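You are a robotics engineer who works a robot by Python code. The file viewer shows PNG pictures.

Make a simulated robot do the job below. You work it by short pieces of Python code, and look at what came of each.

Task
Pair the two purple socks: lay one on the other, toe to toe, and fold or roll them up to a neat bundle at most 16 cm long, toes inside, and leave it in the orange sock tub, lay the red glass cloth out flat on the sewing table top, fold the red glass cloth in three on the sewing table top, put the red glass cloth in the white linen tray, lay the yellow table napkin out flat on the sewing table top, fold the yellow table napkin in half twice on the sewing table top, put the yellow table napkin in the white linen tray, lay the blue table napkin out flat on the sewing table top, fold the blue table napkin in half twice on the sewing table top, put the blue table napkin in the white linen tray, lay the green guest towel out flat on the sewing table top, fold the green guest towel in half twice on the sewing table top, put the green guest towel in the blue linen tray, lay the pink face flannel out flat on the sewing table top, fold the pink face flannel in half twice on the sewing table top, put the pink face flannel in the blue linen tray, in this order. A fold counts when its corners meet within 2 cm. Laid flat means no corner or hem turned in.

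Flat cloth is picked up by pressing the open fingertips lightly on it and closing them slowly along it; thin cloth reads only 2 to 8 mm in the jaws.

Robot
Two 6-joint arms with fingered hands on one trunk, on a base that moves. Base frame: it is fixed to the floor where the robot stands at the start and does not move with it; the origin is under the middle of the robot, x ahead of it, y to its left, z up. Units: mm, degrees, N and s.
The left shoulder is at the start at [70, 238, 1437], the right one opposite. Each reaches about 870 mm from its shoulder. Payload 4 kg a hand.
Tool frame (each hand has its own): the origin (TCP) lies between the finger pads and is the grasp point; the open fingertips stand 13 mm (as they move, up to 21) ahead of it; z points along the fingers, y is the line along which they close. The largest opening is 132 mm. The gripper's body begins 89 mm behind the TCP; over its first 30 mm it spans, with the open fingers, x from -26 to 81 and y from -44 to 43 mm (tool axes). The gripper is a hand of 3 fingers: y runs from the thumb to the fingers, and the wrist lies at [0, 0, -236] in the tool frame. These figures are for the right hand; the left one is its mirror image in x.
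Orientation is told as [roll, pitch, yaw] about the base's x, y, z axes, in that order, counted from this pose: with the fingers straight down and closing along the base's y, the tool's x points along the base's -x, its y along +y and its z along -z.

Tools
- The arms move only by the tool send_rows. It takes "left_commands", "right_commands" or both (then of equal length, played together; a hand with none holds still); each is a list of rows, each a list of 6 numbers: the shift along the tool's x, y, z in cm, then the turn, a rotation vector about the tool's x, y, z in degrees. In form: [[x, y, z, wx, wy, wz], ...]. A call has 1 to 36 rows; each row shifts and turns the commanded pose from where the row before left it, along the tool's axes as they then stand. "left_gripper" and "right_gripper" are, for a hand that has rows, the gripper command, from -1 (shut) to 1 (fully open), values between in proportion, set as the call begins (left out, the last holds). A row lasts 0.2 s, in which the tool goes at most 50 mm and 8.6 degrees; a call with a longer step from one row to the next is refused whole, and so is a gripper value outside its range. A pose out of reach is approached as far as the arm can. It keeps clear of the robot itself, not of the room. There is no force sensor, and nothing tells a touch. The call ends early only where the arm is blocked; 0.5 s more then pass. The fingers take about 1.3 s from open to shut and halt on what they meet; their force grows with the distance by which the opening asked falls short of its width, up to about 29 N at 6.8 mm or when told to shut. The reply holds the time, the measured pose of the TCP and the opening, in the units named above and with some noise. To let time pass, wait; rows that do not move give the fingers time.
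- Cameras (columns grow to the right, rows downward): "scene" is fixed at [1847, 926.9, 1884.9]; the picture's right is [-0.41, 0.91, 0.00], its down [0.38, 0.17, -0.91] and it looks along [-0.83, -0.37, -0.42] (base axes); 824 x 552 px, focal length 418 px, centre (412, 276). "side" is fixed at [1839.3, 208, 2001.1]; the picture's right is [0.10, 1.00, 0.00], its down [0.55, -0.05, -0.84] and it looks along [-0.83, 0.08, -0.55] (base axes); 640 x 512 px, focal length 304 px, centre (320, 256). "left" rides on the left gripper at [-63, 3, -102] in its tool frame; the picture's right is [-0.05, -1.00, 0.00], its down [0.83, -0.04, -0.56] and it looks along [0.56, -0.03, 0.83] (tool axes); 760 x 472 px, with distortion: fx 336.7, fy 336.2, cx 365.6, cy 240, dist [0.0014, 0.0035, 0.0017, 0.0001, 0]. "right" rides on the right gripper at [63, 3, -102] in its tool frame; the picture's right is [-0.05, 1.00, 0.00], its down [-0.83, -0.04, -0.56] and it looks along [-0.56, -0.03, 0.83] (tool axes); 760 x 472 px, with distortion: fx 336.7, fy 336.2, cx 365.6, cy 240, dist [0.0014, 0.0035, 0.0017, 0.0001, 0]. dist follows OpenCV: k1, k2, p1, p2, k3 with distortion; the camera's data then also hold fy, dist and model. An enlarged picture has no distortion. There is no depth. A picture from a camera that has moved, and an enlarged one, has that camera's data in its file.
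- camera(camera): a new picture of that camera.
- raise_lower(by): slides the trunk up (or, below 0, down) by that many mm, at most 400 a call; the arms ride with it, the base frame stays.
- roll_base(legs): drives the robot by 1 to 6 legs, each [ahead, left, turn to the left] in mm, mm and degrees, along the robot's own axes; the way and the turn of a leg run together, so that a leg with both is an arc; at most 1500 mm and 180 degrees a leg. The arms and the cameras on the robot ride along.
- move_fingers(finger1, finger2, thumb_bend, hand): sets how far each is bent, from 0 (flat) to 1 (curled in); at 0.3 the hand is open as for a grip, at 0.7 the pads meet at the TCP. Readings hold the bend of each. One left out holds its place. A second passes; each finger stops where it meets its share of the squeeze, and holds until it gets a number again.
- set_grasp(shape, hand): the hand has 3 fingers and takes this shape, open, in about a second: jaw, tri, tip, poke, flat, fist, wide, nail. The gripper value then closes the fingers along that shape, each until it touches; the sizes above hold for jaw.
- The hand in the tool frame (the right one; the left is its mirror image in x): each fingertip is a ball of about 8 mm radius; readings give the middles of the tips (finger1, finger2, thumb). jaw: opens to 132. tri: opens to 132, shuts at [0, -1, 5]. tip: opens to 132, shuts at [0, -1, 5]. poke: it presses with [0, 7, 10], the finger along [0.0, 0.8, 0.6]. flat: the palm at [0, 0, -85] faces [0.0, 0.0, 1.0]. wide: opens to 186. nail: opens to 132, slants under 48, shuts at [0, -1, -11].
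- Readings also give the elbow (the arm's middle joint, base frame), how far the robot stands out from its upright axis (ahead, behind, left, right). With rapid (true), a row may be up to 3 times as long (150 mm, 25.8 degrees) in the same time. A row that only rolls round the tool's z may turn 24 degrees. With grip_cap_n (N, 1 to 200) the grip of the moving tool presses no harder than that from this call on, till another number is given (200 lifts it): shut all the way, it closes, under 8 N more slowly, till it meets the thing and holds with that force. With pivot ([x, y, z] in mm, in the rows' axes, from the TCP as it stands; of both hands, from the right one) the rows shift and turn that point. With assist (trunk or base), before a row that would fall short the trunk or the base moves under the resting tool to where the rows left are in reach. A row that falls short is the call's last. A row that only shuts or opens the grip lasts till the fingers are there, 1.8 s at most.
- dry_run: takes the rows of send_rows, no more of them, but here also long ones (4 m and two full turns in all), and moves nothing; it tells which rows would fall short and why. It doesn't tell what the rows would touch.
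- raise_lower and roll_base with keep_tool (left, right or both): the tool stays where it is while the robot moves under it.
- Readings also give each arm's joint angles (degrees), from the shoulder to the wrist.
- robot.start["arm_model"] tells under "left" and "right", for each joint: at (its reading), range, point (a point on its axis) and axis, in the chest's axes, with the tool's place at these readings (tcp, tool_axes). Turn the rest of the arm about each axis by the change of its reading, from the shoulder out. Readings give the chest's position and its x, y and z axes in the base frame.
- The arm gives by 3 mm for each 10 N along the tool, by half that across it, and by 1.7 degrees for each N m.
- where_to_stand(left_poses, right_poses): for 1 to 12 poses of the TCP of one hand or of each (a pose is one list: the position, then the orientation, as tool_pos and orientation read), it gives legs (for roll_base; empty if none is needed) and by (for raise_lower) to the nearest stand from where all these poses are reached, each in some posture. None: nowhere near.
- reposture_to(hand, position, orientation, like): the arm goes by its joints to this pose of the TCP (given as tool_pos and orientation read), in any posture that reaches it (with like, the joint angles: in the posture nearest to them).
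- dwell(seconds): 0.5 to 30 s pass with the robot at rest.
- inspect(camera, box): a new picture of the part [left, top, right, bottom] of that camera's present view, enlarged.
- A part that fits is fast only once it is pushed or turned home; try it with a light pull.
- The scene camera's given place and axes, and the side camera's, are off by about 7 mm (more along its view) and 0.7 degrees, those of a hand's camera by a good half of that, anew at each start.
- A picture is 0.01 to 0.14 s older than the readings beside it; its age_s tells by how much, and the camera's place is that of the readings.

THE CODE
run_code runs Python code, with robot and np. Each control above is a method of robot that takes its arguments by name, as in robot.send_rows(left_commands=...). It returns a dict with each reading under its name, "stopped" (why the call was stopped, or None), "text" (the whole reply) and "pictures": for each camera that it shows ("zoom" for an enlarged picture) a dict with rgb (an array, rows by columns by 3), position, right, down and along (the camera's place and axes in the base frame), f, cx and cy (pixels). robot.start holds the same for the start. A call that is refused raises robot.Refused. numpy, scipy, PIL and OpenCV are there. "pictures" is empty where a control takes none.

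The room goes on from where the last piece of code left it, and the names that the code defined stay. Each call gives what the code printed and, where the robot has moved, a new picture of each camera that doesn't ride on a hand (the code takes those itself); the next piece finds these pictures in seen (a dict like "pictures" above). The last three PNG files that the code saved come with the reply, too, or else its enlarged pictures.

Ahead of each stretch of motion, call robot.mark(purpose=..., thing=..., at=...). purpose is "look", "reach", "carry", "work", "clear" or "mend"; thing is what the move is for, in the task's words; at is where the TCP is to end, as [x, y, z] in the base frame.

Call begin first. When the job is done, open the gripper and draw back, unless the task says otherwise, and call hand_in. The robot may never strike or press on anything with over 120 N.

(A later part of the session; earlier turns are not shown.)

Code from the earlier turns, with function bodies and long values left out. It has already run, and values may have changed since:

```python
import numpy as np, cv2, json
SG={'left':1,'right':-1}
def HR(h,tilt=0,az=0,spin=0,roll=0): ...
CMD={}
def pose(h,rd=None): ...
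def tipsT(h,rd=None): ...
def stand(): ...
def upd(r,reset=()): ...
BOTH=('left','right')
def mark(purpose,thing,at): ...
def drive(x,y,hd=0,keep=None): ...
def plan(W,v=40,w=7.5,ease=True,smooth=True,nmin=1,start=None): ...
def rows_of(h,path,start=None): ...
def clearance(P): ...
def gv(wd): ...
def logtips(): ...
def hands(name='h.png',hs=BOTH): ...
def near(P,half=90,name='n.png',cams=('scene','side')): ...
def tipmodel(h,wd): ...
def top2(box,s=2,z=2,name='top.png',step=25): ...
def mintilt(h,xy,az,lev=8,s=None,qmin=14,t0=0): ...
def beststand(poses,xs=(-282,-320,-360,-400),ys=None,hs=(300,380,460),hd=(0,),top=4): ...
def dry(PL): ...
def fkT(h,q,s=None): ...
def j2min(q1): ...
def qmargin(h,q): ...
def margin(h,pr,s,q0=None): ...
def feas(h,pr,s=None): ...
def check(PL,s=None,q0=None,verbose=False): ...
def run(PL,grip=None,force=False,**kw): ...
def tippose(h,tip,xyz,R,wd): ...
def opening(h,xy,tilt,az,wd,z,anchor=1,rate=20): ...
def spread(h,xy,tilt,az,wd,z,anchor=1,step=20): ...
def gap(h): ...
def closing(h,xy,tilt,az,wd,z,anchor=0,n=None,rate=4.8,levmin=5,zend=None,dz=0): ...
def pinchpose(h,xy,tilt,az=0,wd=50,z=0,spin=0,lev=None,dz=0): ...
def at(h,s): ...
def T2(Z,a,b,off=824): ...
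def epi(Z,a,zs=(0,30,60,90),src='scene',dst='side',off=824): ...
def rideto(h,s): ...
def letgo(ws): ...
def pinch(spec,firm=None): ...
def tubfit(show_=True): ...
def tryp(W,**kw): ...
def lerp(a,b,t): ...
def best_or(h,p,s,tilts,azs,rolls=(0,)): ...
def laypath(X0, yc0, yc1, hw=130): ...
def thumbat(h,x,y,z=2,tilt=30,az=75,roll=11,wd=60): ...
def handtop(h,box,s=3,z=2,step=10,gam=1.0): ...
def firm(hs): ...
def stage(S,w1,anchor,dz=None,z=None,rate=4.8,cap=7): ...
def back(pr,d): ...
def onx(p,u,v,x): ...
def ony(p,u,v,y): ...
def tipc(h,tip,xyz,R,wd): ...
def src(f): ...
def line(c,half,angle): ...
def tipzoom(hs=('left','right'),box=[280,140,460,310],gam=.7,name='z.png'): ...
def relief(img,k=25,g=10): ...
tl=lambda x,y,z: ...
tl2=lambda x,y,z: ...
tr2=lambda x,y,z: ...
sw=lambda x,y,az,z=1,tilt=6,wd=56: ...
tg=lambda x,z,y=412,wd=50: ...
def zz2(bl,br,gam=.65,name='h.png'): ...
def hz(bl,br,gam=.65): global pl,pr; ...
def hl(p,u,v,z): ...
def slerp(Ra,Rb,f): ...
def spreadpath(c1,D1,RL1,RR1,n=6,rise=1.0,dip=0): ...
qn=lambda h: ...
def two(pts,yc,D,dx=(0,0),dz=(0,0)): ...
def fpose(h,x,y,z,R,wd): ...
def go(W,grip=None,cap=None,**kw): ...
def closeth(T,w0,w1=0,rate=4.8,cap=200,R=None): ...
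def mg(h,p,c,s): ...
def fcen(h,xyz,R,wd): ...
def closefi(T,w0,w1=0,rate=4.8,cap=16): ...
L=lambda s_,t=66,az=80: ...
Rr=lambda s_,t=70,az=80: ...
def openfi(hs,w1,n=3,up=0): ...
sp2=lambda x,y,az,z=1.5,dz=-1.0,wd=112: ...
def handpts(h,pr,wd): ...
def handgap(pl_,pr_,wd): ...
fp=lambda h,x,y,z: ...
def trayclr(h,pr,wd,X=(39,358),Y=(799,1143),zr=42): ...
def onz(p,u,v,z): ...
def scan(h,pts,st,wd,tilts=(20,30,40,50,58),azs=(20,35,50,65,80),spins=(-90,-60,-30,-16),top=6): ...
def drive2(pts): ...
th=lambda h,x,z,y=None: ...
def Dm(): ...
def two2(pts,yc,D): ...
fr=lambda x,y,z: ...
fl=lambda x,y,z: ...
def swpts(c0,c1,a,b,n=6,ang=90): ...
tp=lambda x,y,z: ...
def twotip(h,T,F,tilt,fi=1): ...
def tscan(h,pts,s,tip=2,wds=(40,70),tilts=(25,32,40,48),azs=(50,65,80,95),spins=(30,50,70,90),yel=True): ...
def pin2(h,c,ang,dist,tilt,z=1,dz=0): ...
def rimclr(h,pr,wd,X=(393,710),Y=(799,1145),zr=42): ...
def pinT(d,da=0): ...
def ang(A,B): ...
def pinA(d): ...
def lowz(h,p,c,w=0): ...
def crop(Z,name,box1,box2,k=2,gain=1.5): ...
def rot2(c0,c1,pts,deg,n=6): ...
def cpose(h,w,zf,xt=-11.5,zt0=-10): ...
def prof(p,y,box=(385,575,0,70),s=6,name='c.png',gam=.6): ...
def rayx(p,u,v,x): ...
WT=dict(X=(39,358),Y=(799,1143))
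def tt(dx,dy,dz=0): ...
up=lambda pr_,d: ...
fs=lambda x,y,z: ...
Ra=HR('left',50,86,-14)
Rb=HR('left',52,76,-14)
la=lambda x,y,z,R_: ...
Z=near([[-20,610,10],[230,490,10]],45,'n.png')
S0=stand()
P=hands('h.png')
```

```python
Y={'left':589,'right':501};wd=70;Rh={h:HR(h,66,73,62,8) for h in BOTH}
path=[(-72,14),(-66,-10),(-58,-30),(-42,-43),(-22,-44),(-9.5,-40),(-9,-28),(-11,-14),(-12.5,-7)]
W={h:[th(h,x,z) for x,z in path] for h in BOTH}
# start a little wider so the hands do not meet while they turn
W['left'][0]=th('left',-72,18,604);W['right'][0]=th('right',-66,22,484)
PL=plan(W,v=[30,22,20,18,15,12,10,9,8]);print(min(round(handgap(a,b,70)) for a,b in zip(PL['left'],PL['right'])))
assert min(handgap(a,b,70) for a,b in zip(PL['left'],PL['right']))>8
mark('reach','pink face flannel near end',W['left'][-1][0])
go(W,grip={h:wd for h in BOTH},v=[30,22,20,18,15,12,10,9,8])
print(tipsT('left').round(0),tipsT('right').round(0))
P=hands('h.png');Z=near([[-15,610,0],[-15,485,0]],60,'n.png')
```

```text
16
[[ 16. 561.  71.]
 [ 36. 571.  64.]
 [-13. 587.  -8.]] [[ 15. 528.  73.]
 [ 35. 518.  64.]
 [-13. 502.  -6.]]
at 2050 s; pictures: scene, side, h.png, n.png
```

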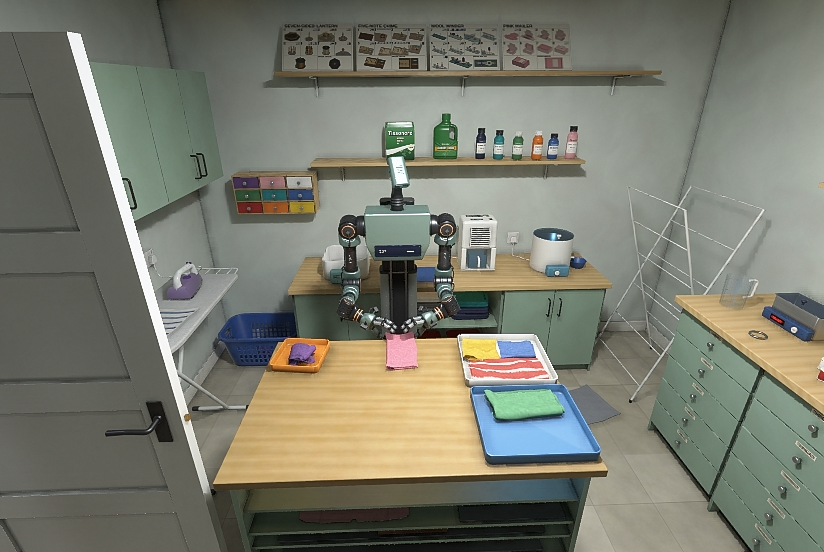

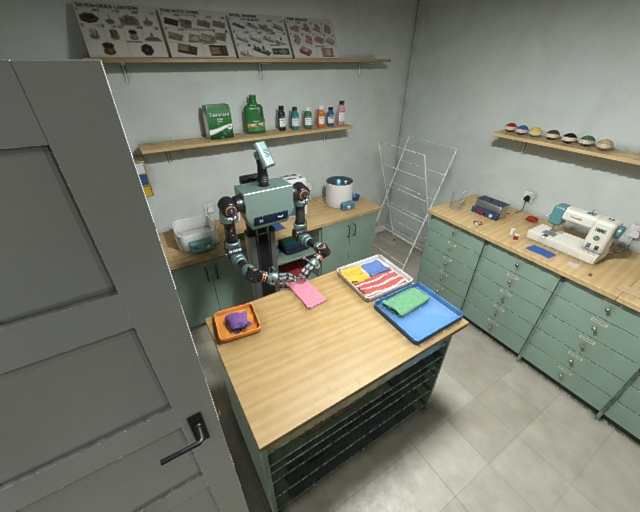

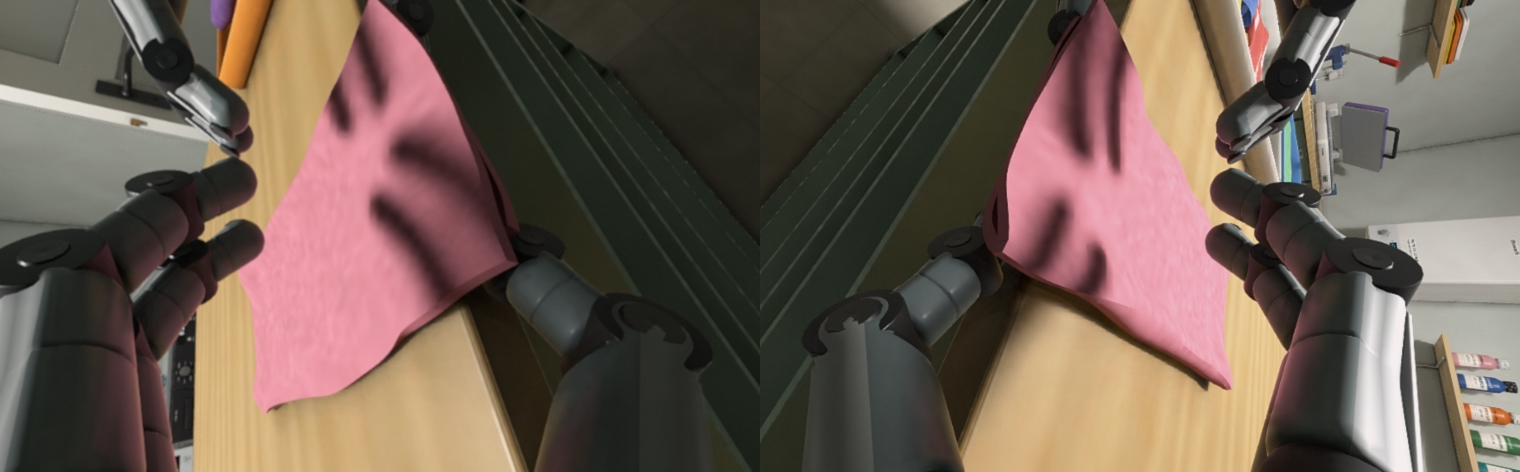

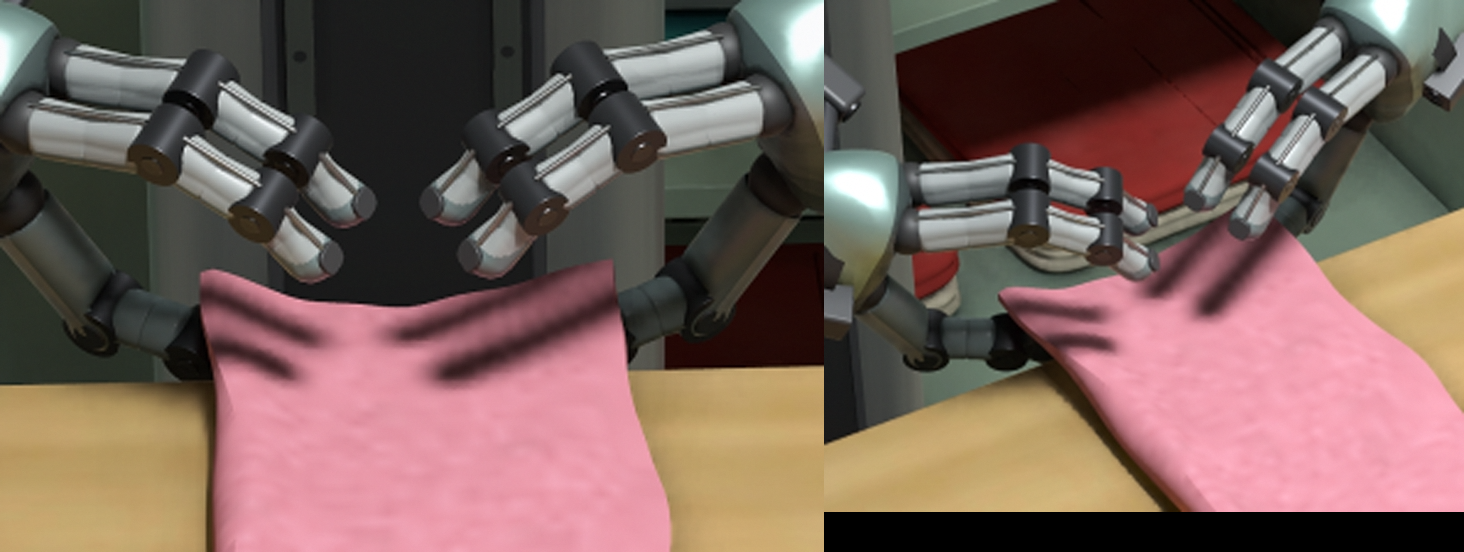

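```python
closeth({'left':[-13,589,-5],'right':[-12,501,-5]},70,cap=16)
pL,pR=CMD['left'][0],CMD['right'][0];print(pL,pR)
yc=(pL[1]+pR[1])/2;D=pL[1]-pR[1]
W={'left':[],'right':[]}
arc=[(0,30,(64,74,50,6),0,0),(27,68,(60,74,24,0),1,0),(70,94,(57,72,-10,0),2,-1),(118,95,(55,70,-42,0),4,-1),(160,74,(54,68,-66,0),5,-2),(186,52,(53,66,-78,0),6,-2)]
for x,z,a,dy,dD in arc:
    w=two([(x,z,a)],yc+dy,D+dD)
    for h in BOTH: W[h]+=w[h]
PL=plan(W,v=[14,20,24,24,20,14]);hg=min(handgap(a,b,8) for a,b in zip(PL['left'],PL['right']));print(hg);assert hg>10
mark('work','pink face flannel: second fold',[198,yc+6+D/2,36])
go(W,v=[14,20,24,24,20,14])
print(gap('left'),gap('right'))
top2((20,450,280,660),3,8,'top1.png',25);Z=near([[190,610,20],[190,490,20]],60,'n.png');P=hands('h.png')
```

```text
{'left': array([17.3, 22.7]), 'right': array([18.5, 22.9])}
[-11.2 590.8   2.7] [-10.2 499.2   2.7]
48.35954173983177
[14.4 17.5] [15.4 17.6]
at 2059 s; pictures: scene, side, n.png, h.png
```

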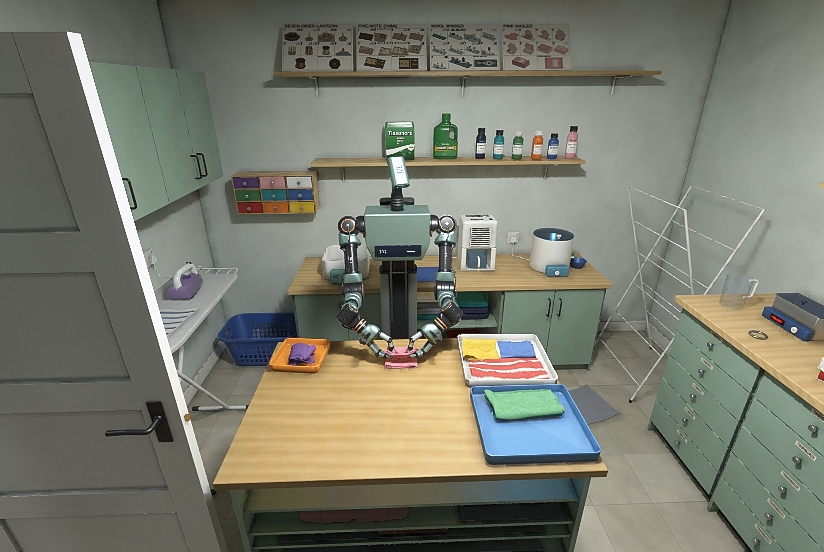

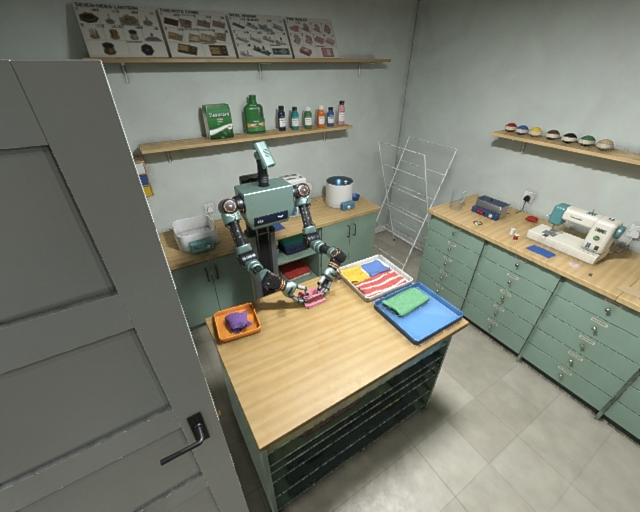

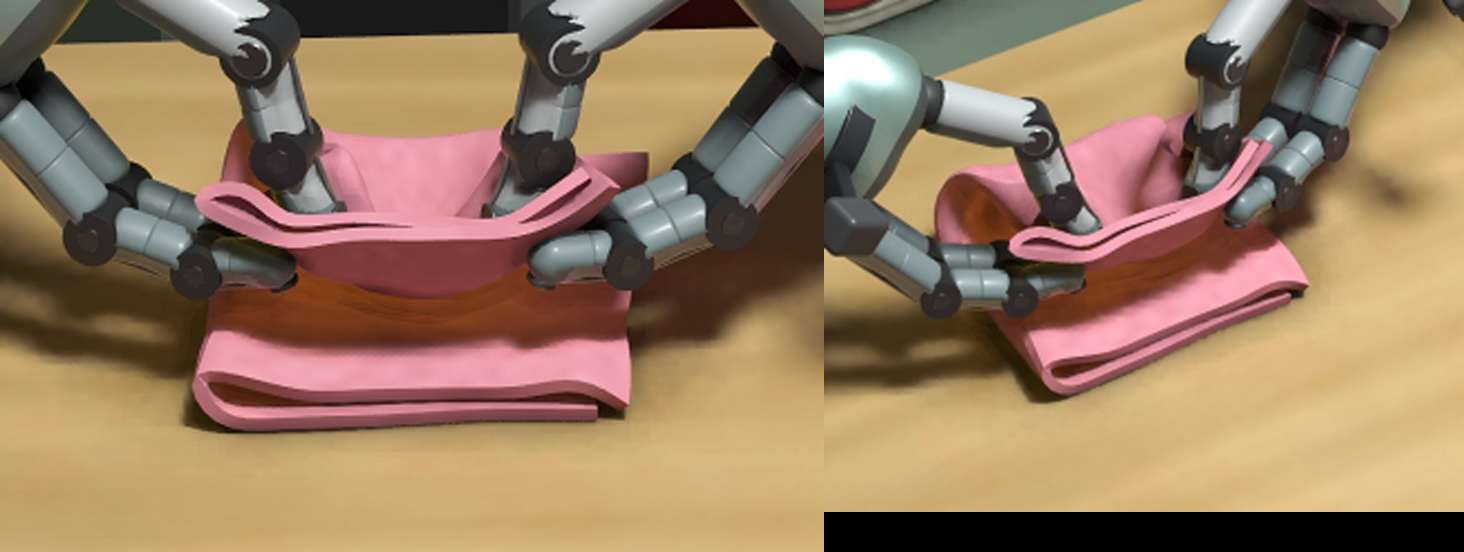

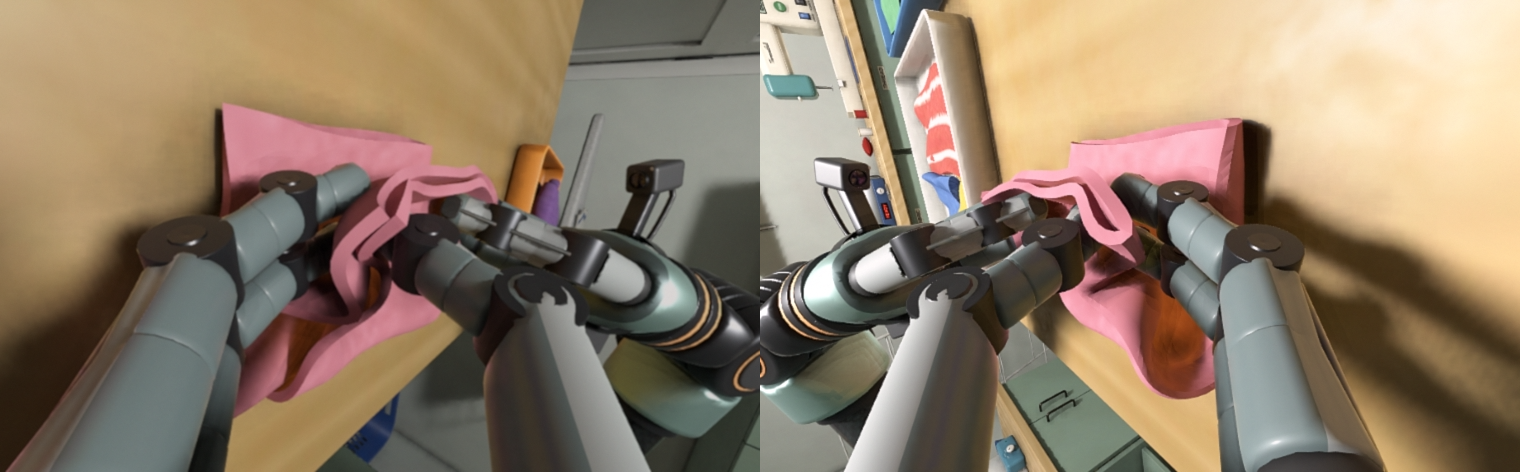

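```python
print('c4',T2(Z,(587,168),(1252,141)),'c3',T2(Z,(614,187),(1269,146)),'c2',T2(Z,(629,404),(1307,286)),'c1',T2(Z,(597,411),(1289,298)))
print('heldloop',T2(Z,(196,197),(1009,243)),'lowloop',T2(Z,(194,385),(1042,378)),'heldmid',T2(Z,(410,230),(1150,232)))
print(pose('left')[0],pose('right')[0],tipsT('left').round(0),tipsT('right').round(0))
```

```text
c4 (array([189.2, 603. ,  71.7]), [0.7, 0.7]) c3 (array([189.8, 611.2,  65.4]), [0.4, 0.4]) c2 (array([216.7, 614.4,   5.2]), [0.6, 0.6]) c1 (array([217.5, 604.7,   3.6]), [0.6, 0.6])
heldloop (array([187.2, 485.3,  65. ]), [0.7, 0.7]) lowloop (array([216.7, 483.3,  16.1]), [0.8, 0.8]) heldmid (array([196. , 548.3,  53.4]), [2.8, 2.8])
[186.6 591.2  49.9] [185.2 512.4  52.4] [[201. 593.  44.]
 [177. 588.  37.]
 [188. 581.  54.]] [[197. 510.  46.]
 [175. 515.  40.]
 [188. 522.  57.]]
at 2059 s; pictures: none, as the robot has not moved
```

```python
pL,pR=CMD['left'][0],CMD['right'][0];print(pL,pR);yc=(pL[1]+pR[1])/2-1;D=pL[1]-pR[1]-4
go(two([(189,44,(52,66,-81,0)),(191.5,37,(51,66,-83,0))],yc,D,dx=(0,1),dz=(0,1)),v=7)
print(pose('left')[0],pose('right')[0])
mark('clear','pink face flannel',[182,yc+D/2+60,70])
openfi(BOTH,30)
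W={}
for h in BOTH:
    p,R=CMD[h];s=SG[h]
    W[h]=[(p+[0,s*18,2],R),(p+[-1,s*42,6],R),(p+[-6,s*60,30],slerp(R,HR(h,55,72,-50),.5))]
go(W,v=[8,12,20])
upd(robot.dwell(seconds=1),BOTH)
top2((40,450,280,660),3,12,'top2.png',25);Z=near([[160,610,15],[160,490,15]],70,'n.png');P=hands('h.png')
```

```text
[186.  595.8  52. ] [186.  506.2  52. ]
[191.  589.6  35.7] [191.6 511.9  38.9]
at 2064 s; pictures: scene, side, n.png, h.png
```

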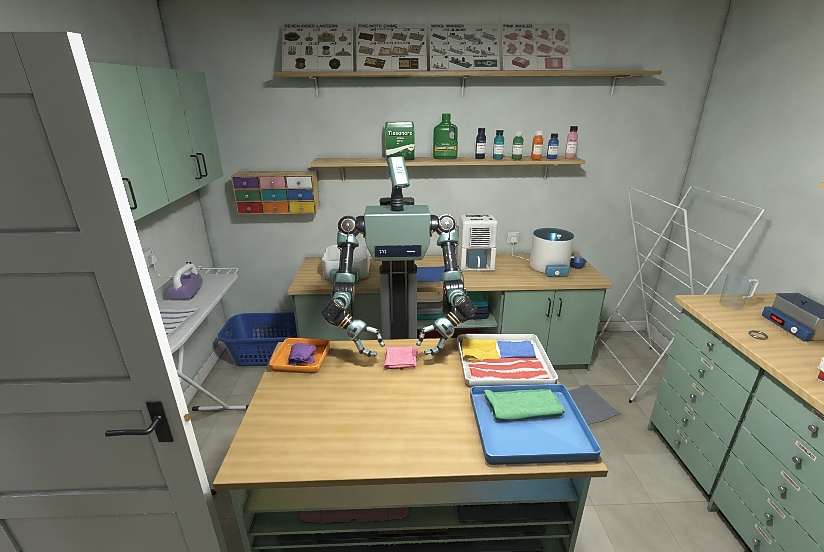

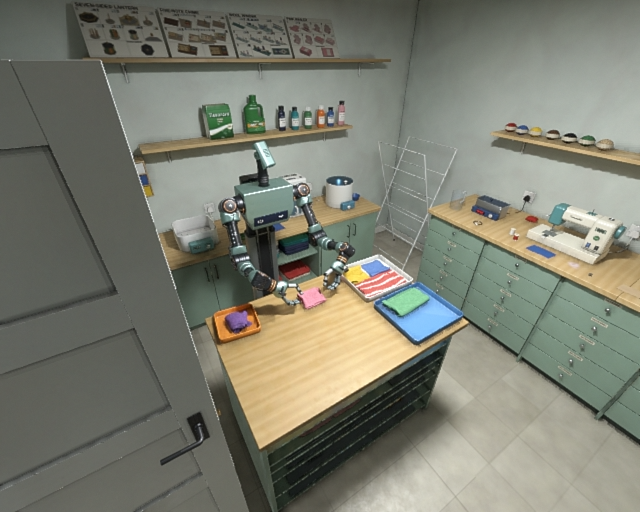

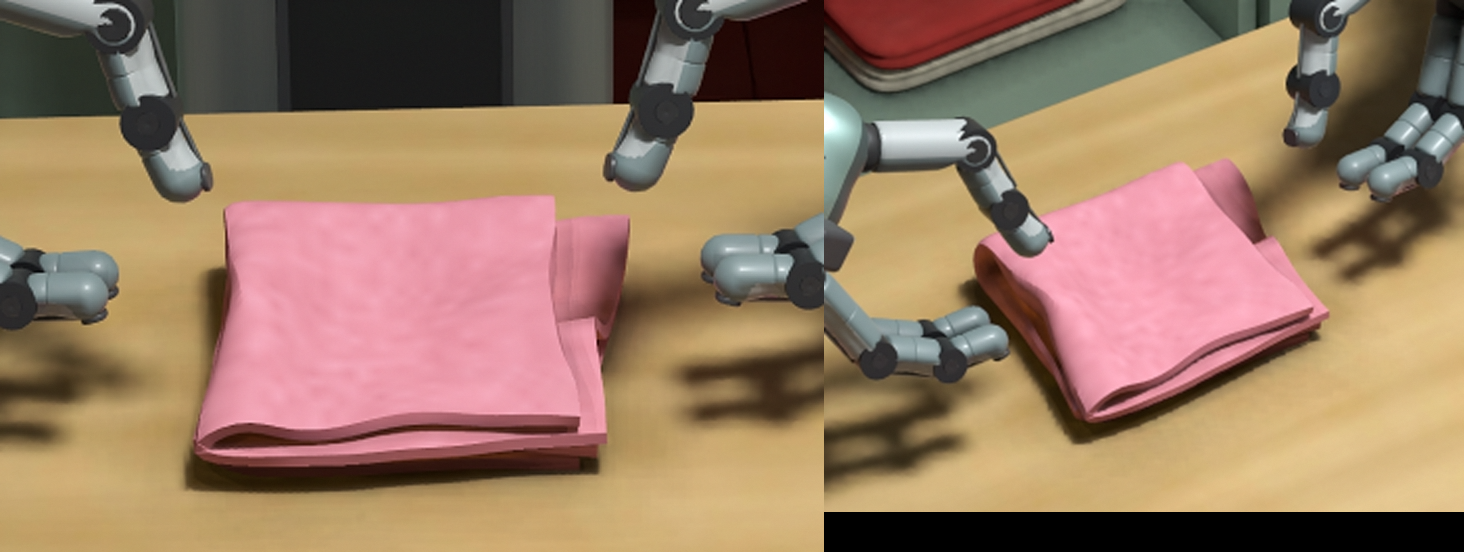

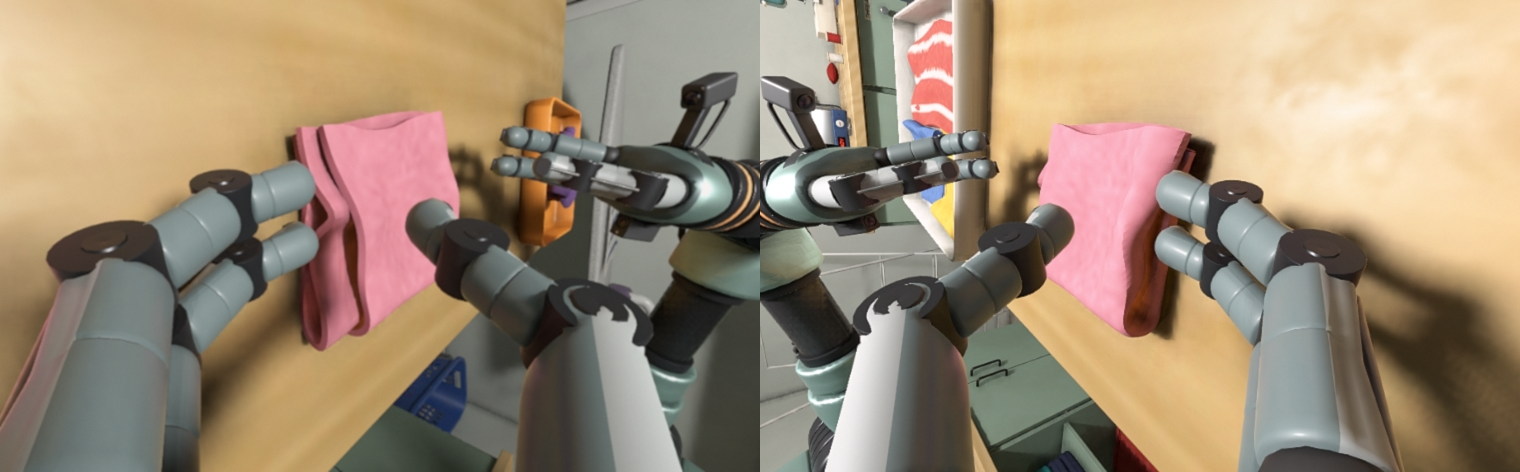

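```python
print('c4',T2(Z,(579,418),(1311,309)),'c3',T2(Z,(606,435),(1328,313)),'farR',T2(Z,(195,445),(1085,420)),'nearR',T2(Z,(226,208),(978,245)),'nearL outer',T2(Z,(554,197),(1186,164)),'nearL inner',T2(Z,(629,215),(1230,160)))
Z2=near([[218,608,10]],28,'n2.png')
hz((270,100,380,190),(380,100,490,190))
top2((60,450,260,660),3,12,'top3.png',25)
```

```text
c4 (array([221.6, 602.6,  22.4]), [0.7, 0.7]) c3 (array([222.8, 611.3,  16.6]), [0.5, 0.5]) farR (array([226.6, 478.6,  18.6]), [1.4, 1.4]) nearR (array([110.1, 487.2,  31.5]), [0.7, 0.7]) nearL outer (array([115. , 598.8,  36.1]), [0.5, 0.5]) nearL inner (array([114.2, 624.4,  27.4]), [0.7, 0.7])
at 2064 s; pictures: n2.png, h.png
```

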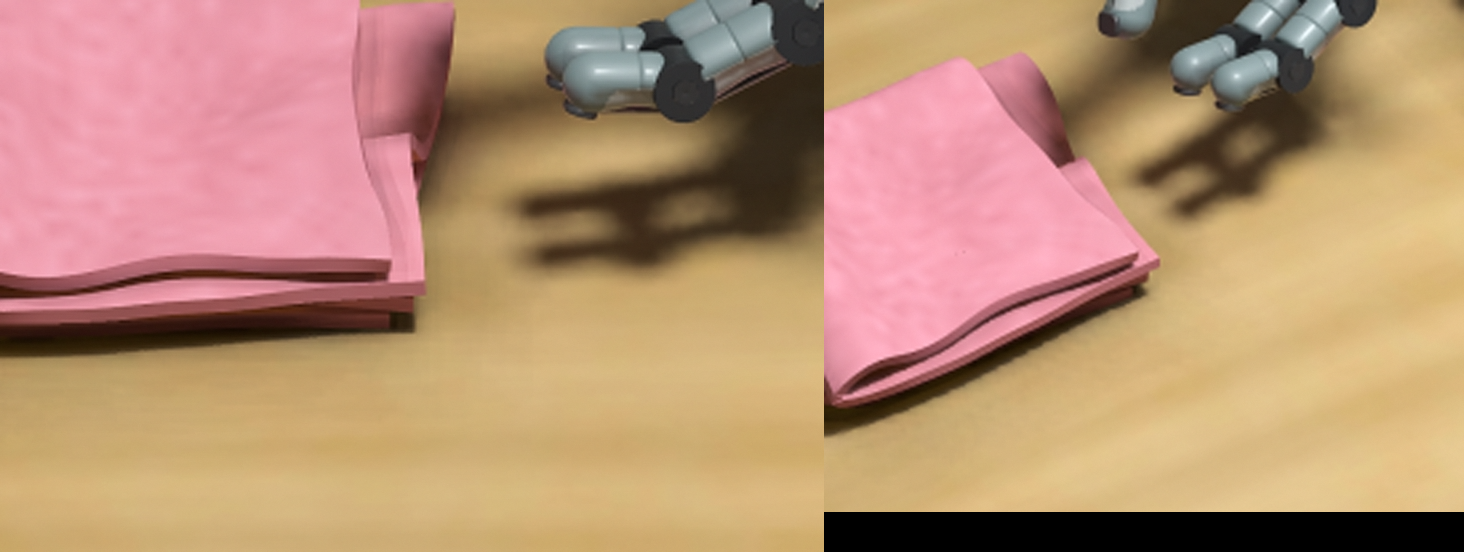

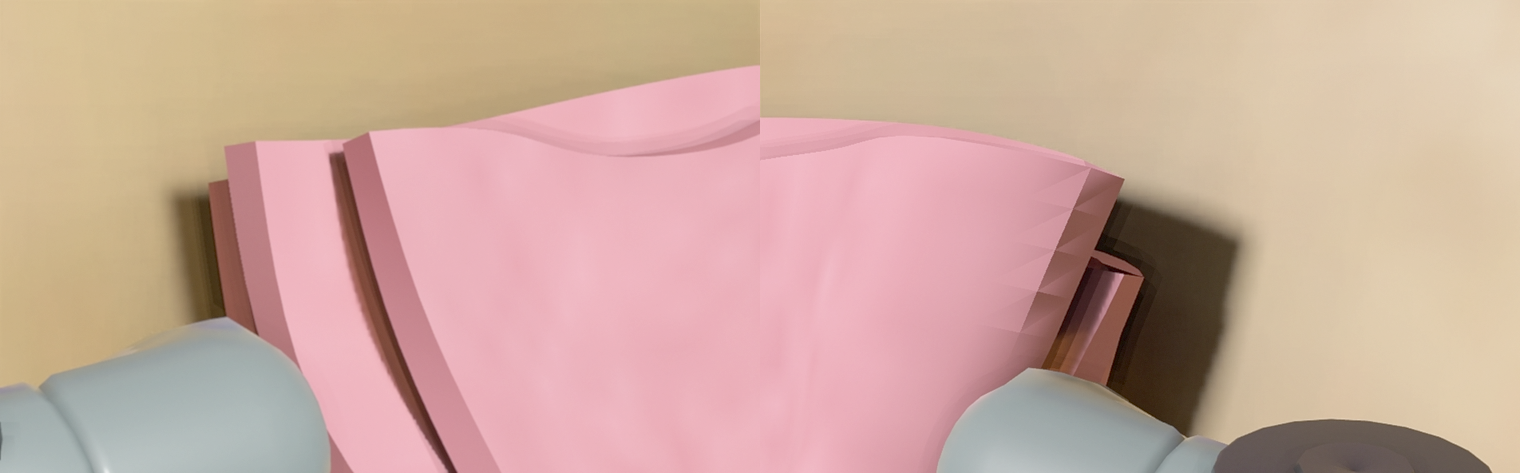

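```python
S0=stand();c0=np.array([166,546.]);pts={'left':(200,575),'right':(178,513)}
def swiv(c1,deg,aL,aR,z=15,n=8,w_=6):
    o=rot2(c0,c1,pts,deg,n);W={'left':[],'right':[]}
    for i in range(n+1):
        f=i/n
        W['left'].append(tippose('left',1,[*o['left'][i],z],HR('left',*(np.array(aL[0])*(1-f)+np.array(aL[1])*f)),w_))
        W['right'].append(tippose('right',1,[*o['right'][i],z],HR('right',*(np.array(aR[0])*(1-f)+np.array(aR[1])*f)),w_))
    return W
for c1 in ((47,535),(47,545)):
  for aL,aR in ((((48,98,-12),(54,66,-12)),((46,42,-12),(54,92,-12))),(((48,94,-12),(54,72,-12)),((46,48,-12),(54,90,-12)))):
    W=swiv(c1,90,aL,aR)
    print(c1,[round(margin('left',p,S0,qn('left'))) for p in W['left']],[round(margin('right',p,S0,qn('right'))) for p in W['right']],[round(handgap(a,b,6)) for a,b in zip(W['left'],W['right'])])
print(handpts('left',W['left'][0],6).round(0)[7:14],handpts('right',W['right'][0],6).round(0)[7:14],handpts('right',W['right'][0],6).round(0)[14:])
```

```text
(47, 535) [13, 21, 20, 17, 14, 10, 7, 2, -6] [-16, -11, -7, -3, 0, 2, 4, 5, 5] [15, 17, 15, 13, 12, 11, 11, 10, 10]
(47, 535) [19, 22, 20, 17, 14, 11, 9, 5, -1] [-10, -6, -3, 0, 2, 3, 4, 4, 4] [15, 17, 17, 14, 12, 11, 11, 10, 9]
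(47, 545) [13, 21, 20, 18, 15, 12, 10, 6, -1] [-16, -12, -7, -4, -1, 0, 2, 2, 2] [15, 17, 15, 13, 12, 11, 11, 10, 10]
(47, 545) [19, 22, 21, 18, 16, 13, 12, 9, 4] [-10, -6, -4, -1, 0, 1, 2, 2, 1] [15, 17, 17, 14, 12, 11, 11, 10, 9]
[[200. 575.  23.]
 [209. 581.  27.]
 [219. 587.  30.]
 [226. 600.  40.]
 [234. 613.  50.]
 [228. 630.  67.]
 [223. 648.  85.]] [[178. 513.  23.]
 [180. 502.  27.]
 [182. 491.  31.]
 [178. 477.  41.]
 [175. 463.  52.]
 [159. 456.  69.]
 [143. 448.  87.]] [[170. 534.  36.]
 [162. 534.  43.]
 [153. 534.  51.]
 [139. 535.  63.]
 [125. 535.  74.]
 [119. 517.  89.]
 [112. 499. 104.]]
at 2064 s; pictures: none, as the robot has not moved
```

```python
def one(h,cs,ce,a0,a1,t0,t1,n=6,dist=48,z=15,fx=None):
    out=[]
    for f in np.linspace(0,1,n+1):
        g=f if fx is None else f**fx
        c=np.array(cs,float)*(1-g)+np.array(ce,float)*g;a=a0+(a1-a0)*f
        out.append(pin2(h,c,90-a,dist,t0+(t1-t0)*f,z=z,dz=0))
    return out
res=[]
for bx in (-440,-490):
  for by in (620,660,700):
    s=(bx,by,0,418)
    for a0 in (5,15,25):
      for t0,t1 in ((35,55),(45,62),(30,45)):
        o=one('right',(182,533),(40,by-20),a0,a0+90,t0,t1,4,fx=2)
        m=[round(margin('right',p[0],s,qn('right'))) for p in o];res.append((min(m),bx,by,a0,t0,t1,m))
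for r in sorted(res,reverse=True)[:10]: print(r)
res=[]
for bx in (-440,-490):
  for by in (380,430):
    s=(bx,by,0,418)
    for a0 in (115,105,95):
      for t0,t1 in ((45,40),(55,55)):
        o=one('left',(182,533),(40,560),a0,a0-90,t0,t1,4)
        m=[round(margin('left',p[0],s,qn('left'))) for p in o];res.append((min(m),bx,by,a0,t0,t1,m))
for r in sorted(res,reverse=True)[:5]: print(r)
```

```text
(11, -490, 700, 15, 35, 55, [11, 25, 32, 24, 11])
(9, -490, 700, 25, 45, 62, [19, 36, 34, 21, 9])
(9, -490, 700, 15, 45, 62, [9, 28, 34, 27, 13])
(9, -490, 700, 15, 30, 45, [12, 23, 28, 20, 9])
(7, -490, 700, 25, 35, 55, [18, 31, 30, 19, 7])
(7, -490, 660, 25, 45, 62, [7, 25, 34, 22, 9])
(7, -490, 660, 25, 35, 55, [7, 21, 30, 20, 7])
(6, -490, 700, 5, 30, 45, [6, 16, 22, 20, 8])
(5, -440, 700, 15, 45, 62, [5, 27, 32, 26, 10])
(5, -490, 700, 25, 30, 45, [18, 29, 26, 16, 5])
(2, -440, 380, 105, 45, 40, [5, 20, 27, 17, 2])
(-15, -440, 380, 95, 55, 55, [12, 31, 25, 15, -15])
(-18, -440, 380, 105, 55, 55, [-18, 24, 29, 17, 10])
(-18, -440, 380, 95, 45, 40, [18, 25, 24, 15, -18])
(-26, -440, 430, 115, 45, 40, [-26, 16, 24, 17, -15])
at 2064 s; pictures: none, as the robot has not moved
```

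```python
res=[]
for bx in (-490,-505):
  for by in (665,680,695):
    s=(bx,by,0,418)
    for ye in (by-15,by,by+10):
      gm=min(min(round(margin(h,tipc(h,2,[x,y,z],HR(h,68,74,64,6),76),s,qn(h))) for x,z in ((-72,10),(-42,-43),(-13,-6))) for h,y in (('left',ye+17),('right',ye-50)))
      for a0,t0,t1 in ((18,40,60),(24,42,64),(14,34,64)):
        o=one('right',(185,536),(35,ye),a0,a0+88,t0,t1,4,dist=44,fx=1.6)
        m=[round(margin('right',p[0],s,qn('right'))) for p in o];res.append((min(m+[gm]),bx,by,ye,a0,t0,t1,m,gm))
for r in sorted(res,reverse=True)[:10]: print(r)
```

```text
(13, -505, 695, 705, 24, 42, 64, [17, 29, 34, 24, 13], 15)
(13, -505, 680, 690, 24, 42, 64, [13, 26, 31, 25, 13], 15)
(12, -505, 695, 705, 18, 40, 60, [12, 24, 29, 26, 15], 15)
(11, -490, 695, 705, 24, 42, 64, [15, 29, 33, 23, 11], 15)
(11, -490, 680, 690, 24, 42, 64, [11, 25, 30, 23, 11], 15)
(10, -490, 695, 705, 18, 40, 60, [10, 23, 28, 25, 13], 15)
(10, -490, 695, 695, 24, 42, 64, [15, 29, 34, 23, 11], 10)
(10, -490, 695, 695, 18, 40, 60, [10, 23, 29, 26, 13], 10)
(10, -490, 680, 680, 24, 42, 64, [11, 25, 31, 23, 11], 10)
(10, -505, 695, 705, 14, 34, 64, [10, 20, 26, 25, 18], 15)
at 2064 s; pictures: none, as the robot has not moved
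```

```python
for s,ye in (((-500,700,0,418),705),((-500,715,0,418),715),((-500,700,0,340),705)):
    gm=min(min(round(margin(h,tipc(h,2,[x,y,z],HR(h,68,74,64,6),76),s,qn(h))) for x,z in ((-72,10),(-42,-43),(-13,-6))) for h,y in (('left',ye+17),('right',ye-50)))
    for a0,t0,t1 in ((12,40,50),(16,42,50),(16,45,54)):
        o=one('right',(185,536),(35,ye),a0,a0+88,t0,t1,4,dist=44,fx=1.6)
        print(s,ye,a0,t0,t1,[round(margin('right',p[0],s,qn('right'))) for p in o],gm,handpts('right',o[-1][0],o[-1][1][2])[7:13,2].round())
# clearance of left hand to the white tray during the later grip
for ye in (705,715):
    print([rimclr('left',tipc('left',2,[x,ye+17,z],HR('left',68,74,64,6),76),76,**WT) for x,z in ((-42,-43),(-22,-44),(-9,-40),(-13,-6))])
```

```text
(-500, 700, 0, 418) 705 12 40 50 [8, 19, 24, 20, 8] 13 [23. 30. 37. 49. 60. 74.]
(-500, 700, 0, 418) 705 16 42 50 [11, 23, 27, 22, 9] 13 [23. 30. 37. 49. 60. 74.]
(-500, 700, 0, 418) 705 16 45 54 [11, 24, 29, 24, 13] 13 [23. 30. 36. 47. 58. 70.]
(-500, 715, 0, 418) 715 12 40 50 [12, 24, 27, 22, 9] 10 [23. 30. 37. 49. 60. 74.]
(-500, 715, 0, 418) 715 16 42 50 [16, 27, 30, 24, 11] 10 [23. 30. 37. 49. 60. 74.]
(-500, 715, 0, 418) 715 16 45 54 [15, 28, 32, 26, 13] 10 [23. 30. 36. 47. 58. 70.]
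(-500, 700, 0, 340) 705 12 40 50 [8, 21, 26, 17, 6] 11 [23. 30. 37. 49. 60. 74.]
(-500, 700, 0, 340) 705 16 42 50 [12, 25, 26, 16, 4] 11 [23. 30. 37. 49. 60. 74.]
(-500, 700, 0, 340) 705 16 45 54 [11, 26, 29, 18, 6] 11 [23. 30. 36. 47. 58. 70.]
[(50.1, -52.0), (32.7, -53.0), (24.1, -49.0), (50.9, -15.0)]
[(46.3, -52.0), (28.8, -53.0), (20.7, -49.0), (49.7, -15.0)]
at 2064 s; pictures: none, as the robot has not moved
```

```python
o=one('right',(185,536),(35,705),16,104,45,54,8,dist=44,z=14.5,fx=1.6)
wdR=o[0][1][2];print(wdR,o[0][1])
S0=stand();dB=np.array([-495-S0[0],700-S0[1],0])
mark('reach','folded pink face flannel',o[0][0][0])
go({'left':[(np.array([110,640,100.]),HR('left',58,76,-10)),(np.array([12,612,105.]),HR('left',64,76,30))],'right':[(np.array([205,420,85.]),HR('right',52,55,-25)),(o[0][0][0]-dB+[0,0,62],o[0][0][1])]},grip={'left':76,'right':wdR},v=35)
drive(-495,700,0)
for h in BOTH: CMD[h]=pose(h)
print(stand())
go({'right':[up(o[0][0],(0,0,22)),o[0][0]]},v=[18,7])
print(tipsT('right').round(0))
Z=near([[160,610,15],[160,490,15]],70,'n.png');P=hands('h.png')
```

```text
25.320207938997598 [14.2 17.1 25.3]
(np.float64(-489.49913372130777), np.float64(696.6597147001463), 0.010000000000001563, np.float64(418.20000000000005))
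[[204. 524.  42.]
 [191. 513.  24.]
 [177. 556.  25.]]
at 2071 s; pictures: scene, side, n.png, h.png
```

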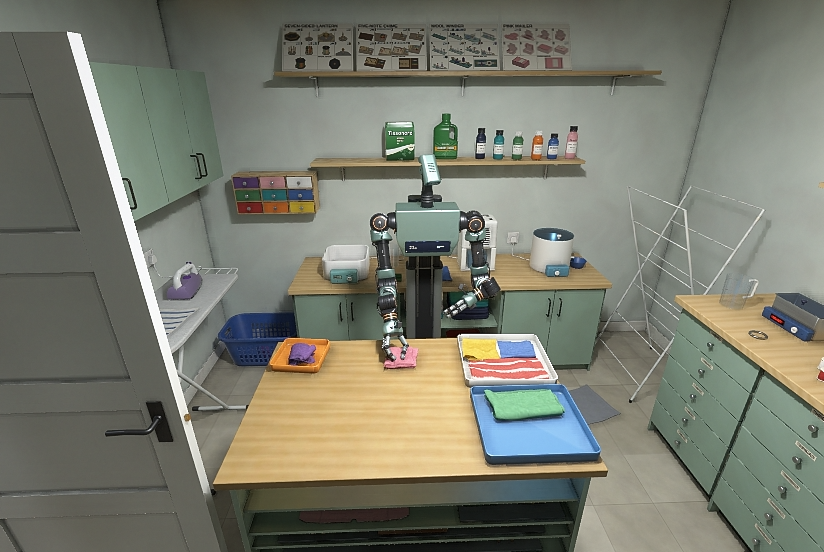

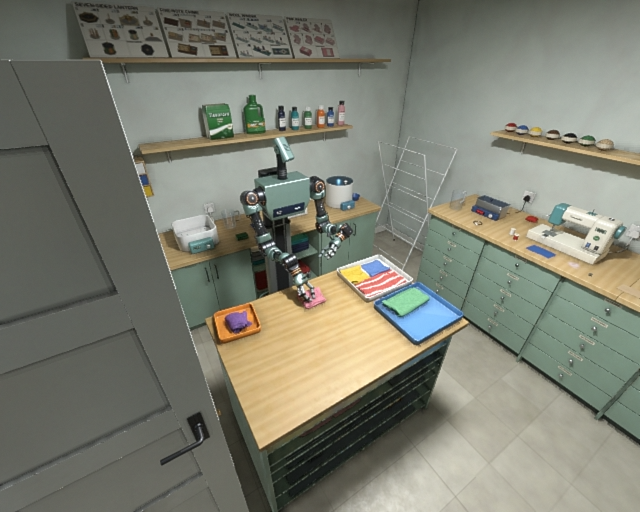

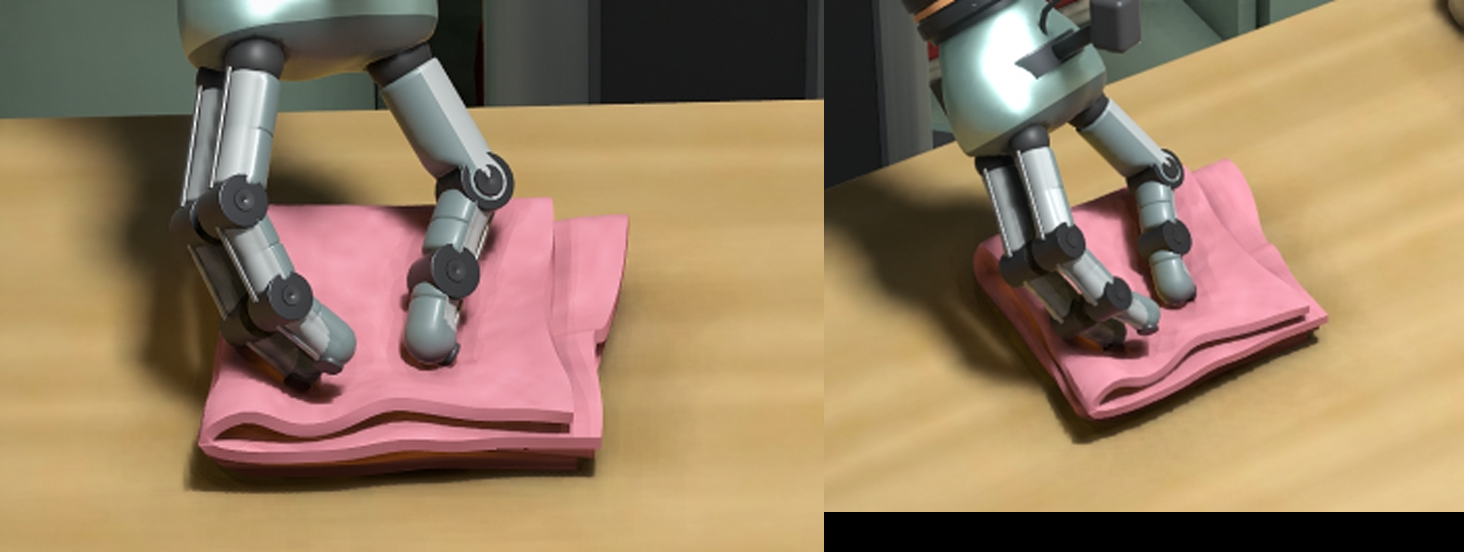

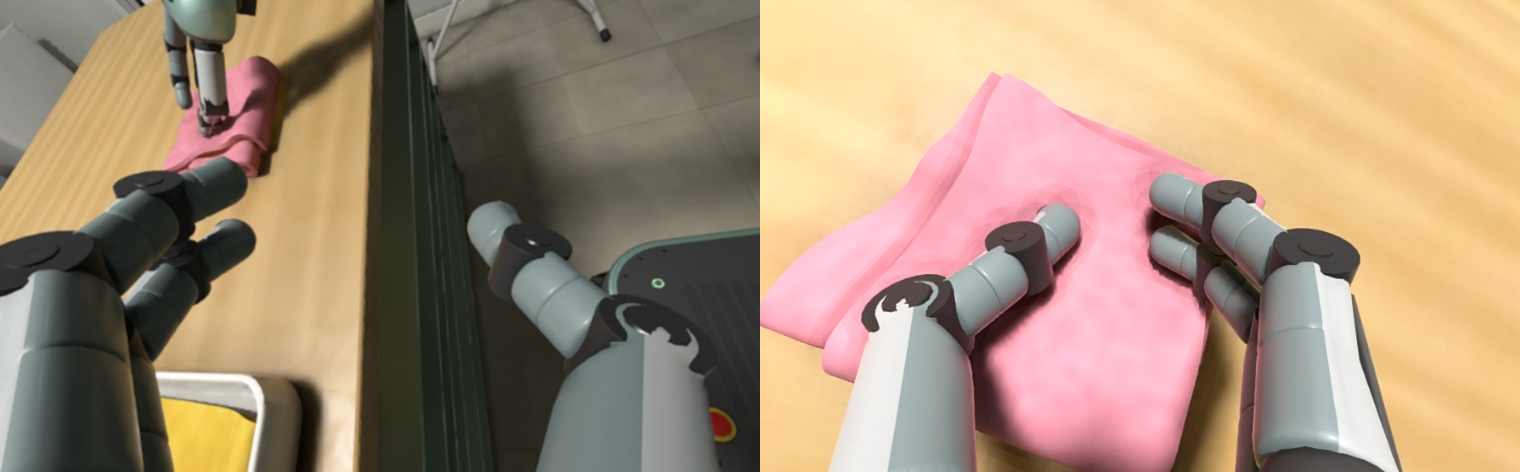

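```python
o=one('right',(185,536),(35,703),16,104,45,54,8,dist=44,z=14.5,fx=1.6)
hg=min(handgap(CMD['left'],p[0],76) for p in o);print(hg);assert hg>20
mark('work','folded pink face flannel: turn to the edge',o[-1][0][0])
go({'right':[p[0] for p in o[1:7]]},v=13,w=5)
print(tipsT('right').round(0))
c=o[6][0][0];Z=near([[c[0],c[1],15]],105,'n.png');P=hands('h.png')
```

```text
81.07584170097994
[[103. 652.  42.]
 [107. 637.  23.]
 [ 72. 643.  26.]]
at 2075 s; pictures: scene, side, n.png, h.png
```

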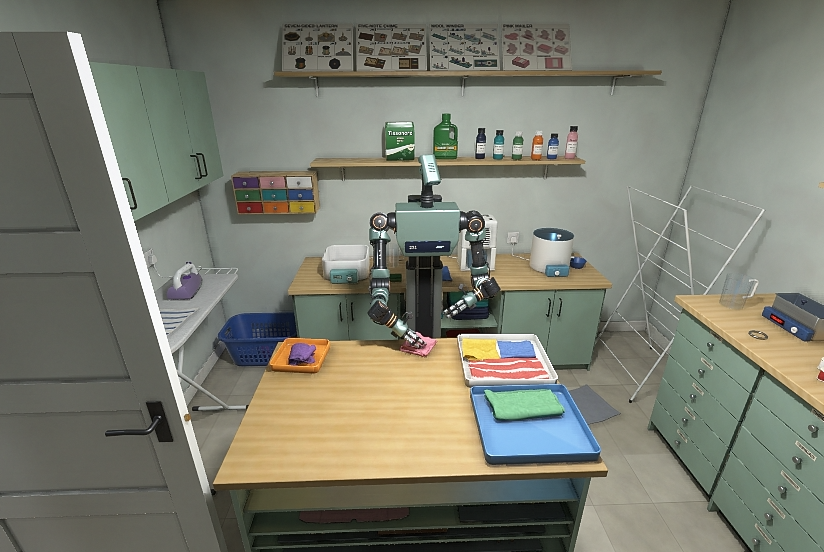

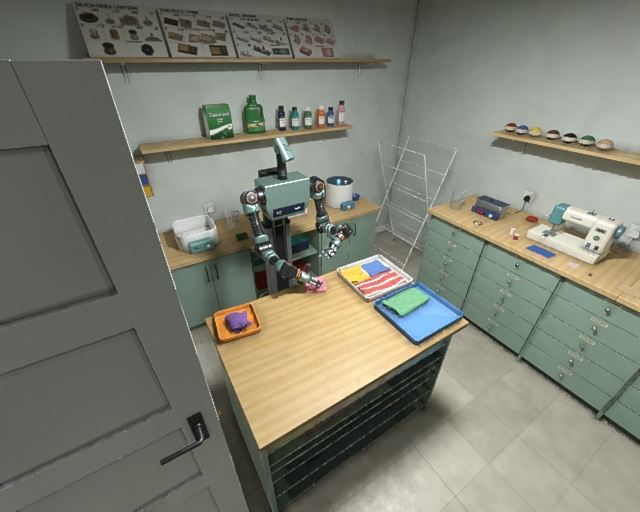

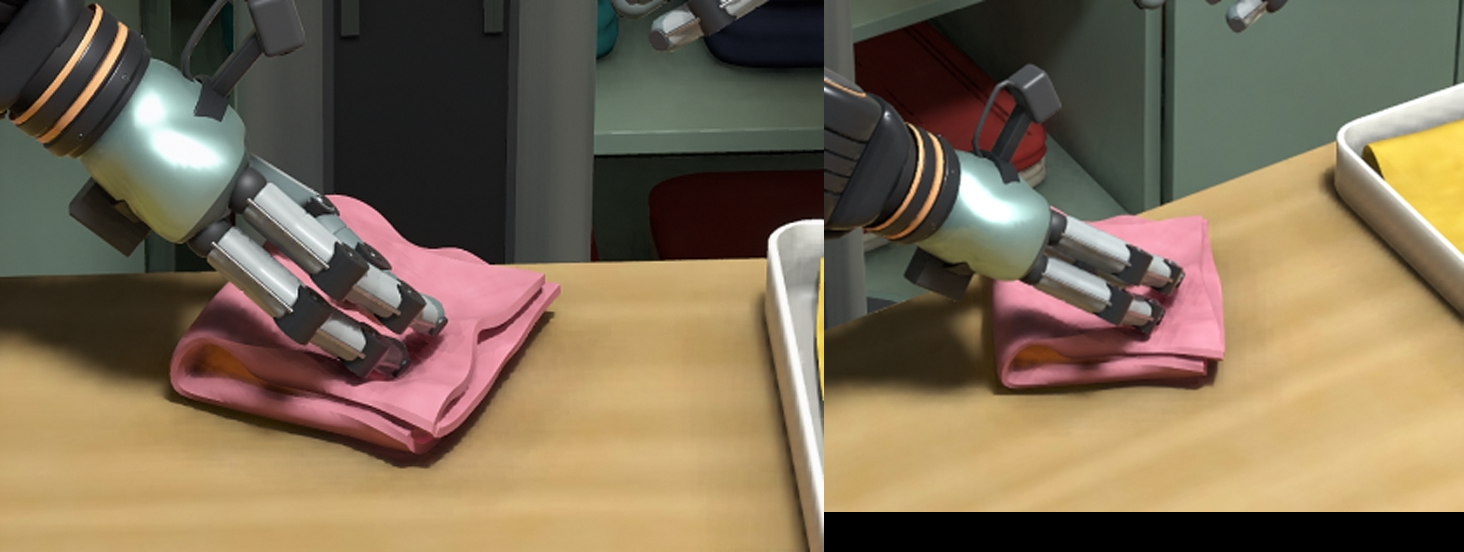

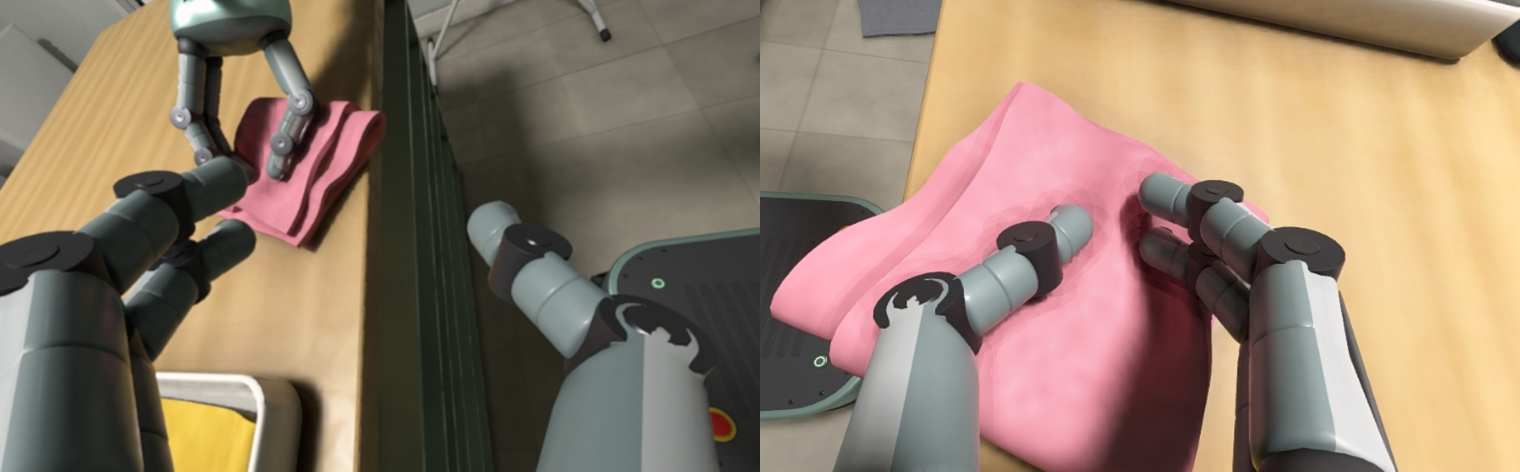

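```python
c4=T2(Z,(545,273),(1201,217))[0];fr_=T2(Z,(434,433),(1222,358))[0];print(c4,fr_,np.degrees(np.arctan2(c4[1]-fr_[1],c4[0]-fr_[0])))
cc=np.array([185,536.])*(1-(6/8)**1.6)+np.array([35,703.])*(6/8)**1.6
t_=np.radians(22);M_=np.array([[np.cos(t_),-np.sin(t_)],[np.sin(t_),np.cos(t_)]])
c4e=np.array([35,703])+M_@(c4[:2]-cc);print('predicted',c4e,np.array([35,703])+M_@(fr_[:2]-cc))
dx_=float(np.clip(-30-c4e[0],-3,8));print(dx_)
go({'right':[up(o[7][0],(dx_/2,0,0)),up(o[8][0],(dx_,0,0))]},v=11,w=5)
print(tipsT('right').round(0))
mark('clear','folded pink face flannel',o[8][0][0]+[-20,-50,70])
go({'right':[up(o[8][0],(dx_,0,20)),(o[8][0][0]+[-25,-50,75],HR('right',60,88,30))]},v=[10,25])
top2((-60,590,140,780),3,16,'t.png',25);Z=near([[25,685,15]],100,'n.png');P=hands('h.png')
```

```text
[ 50.6 706.5  26. ] [155.9 652.7  20.7] 152.88980068154223
predicted [-26.2 748.5] [ 91.5 738. ]
-3.0
[[ 39. 718.  41.]
 [ 49. 706.  21.]
 [ 14. 699.  25.]]
at 2079 s; pictures: scene, side, n.png, h.png
```

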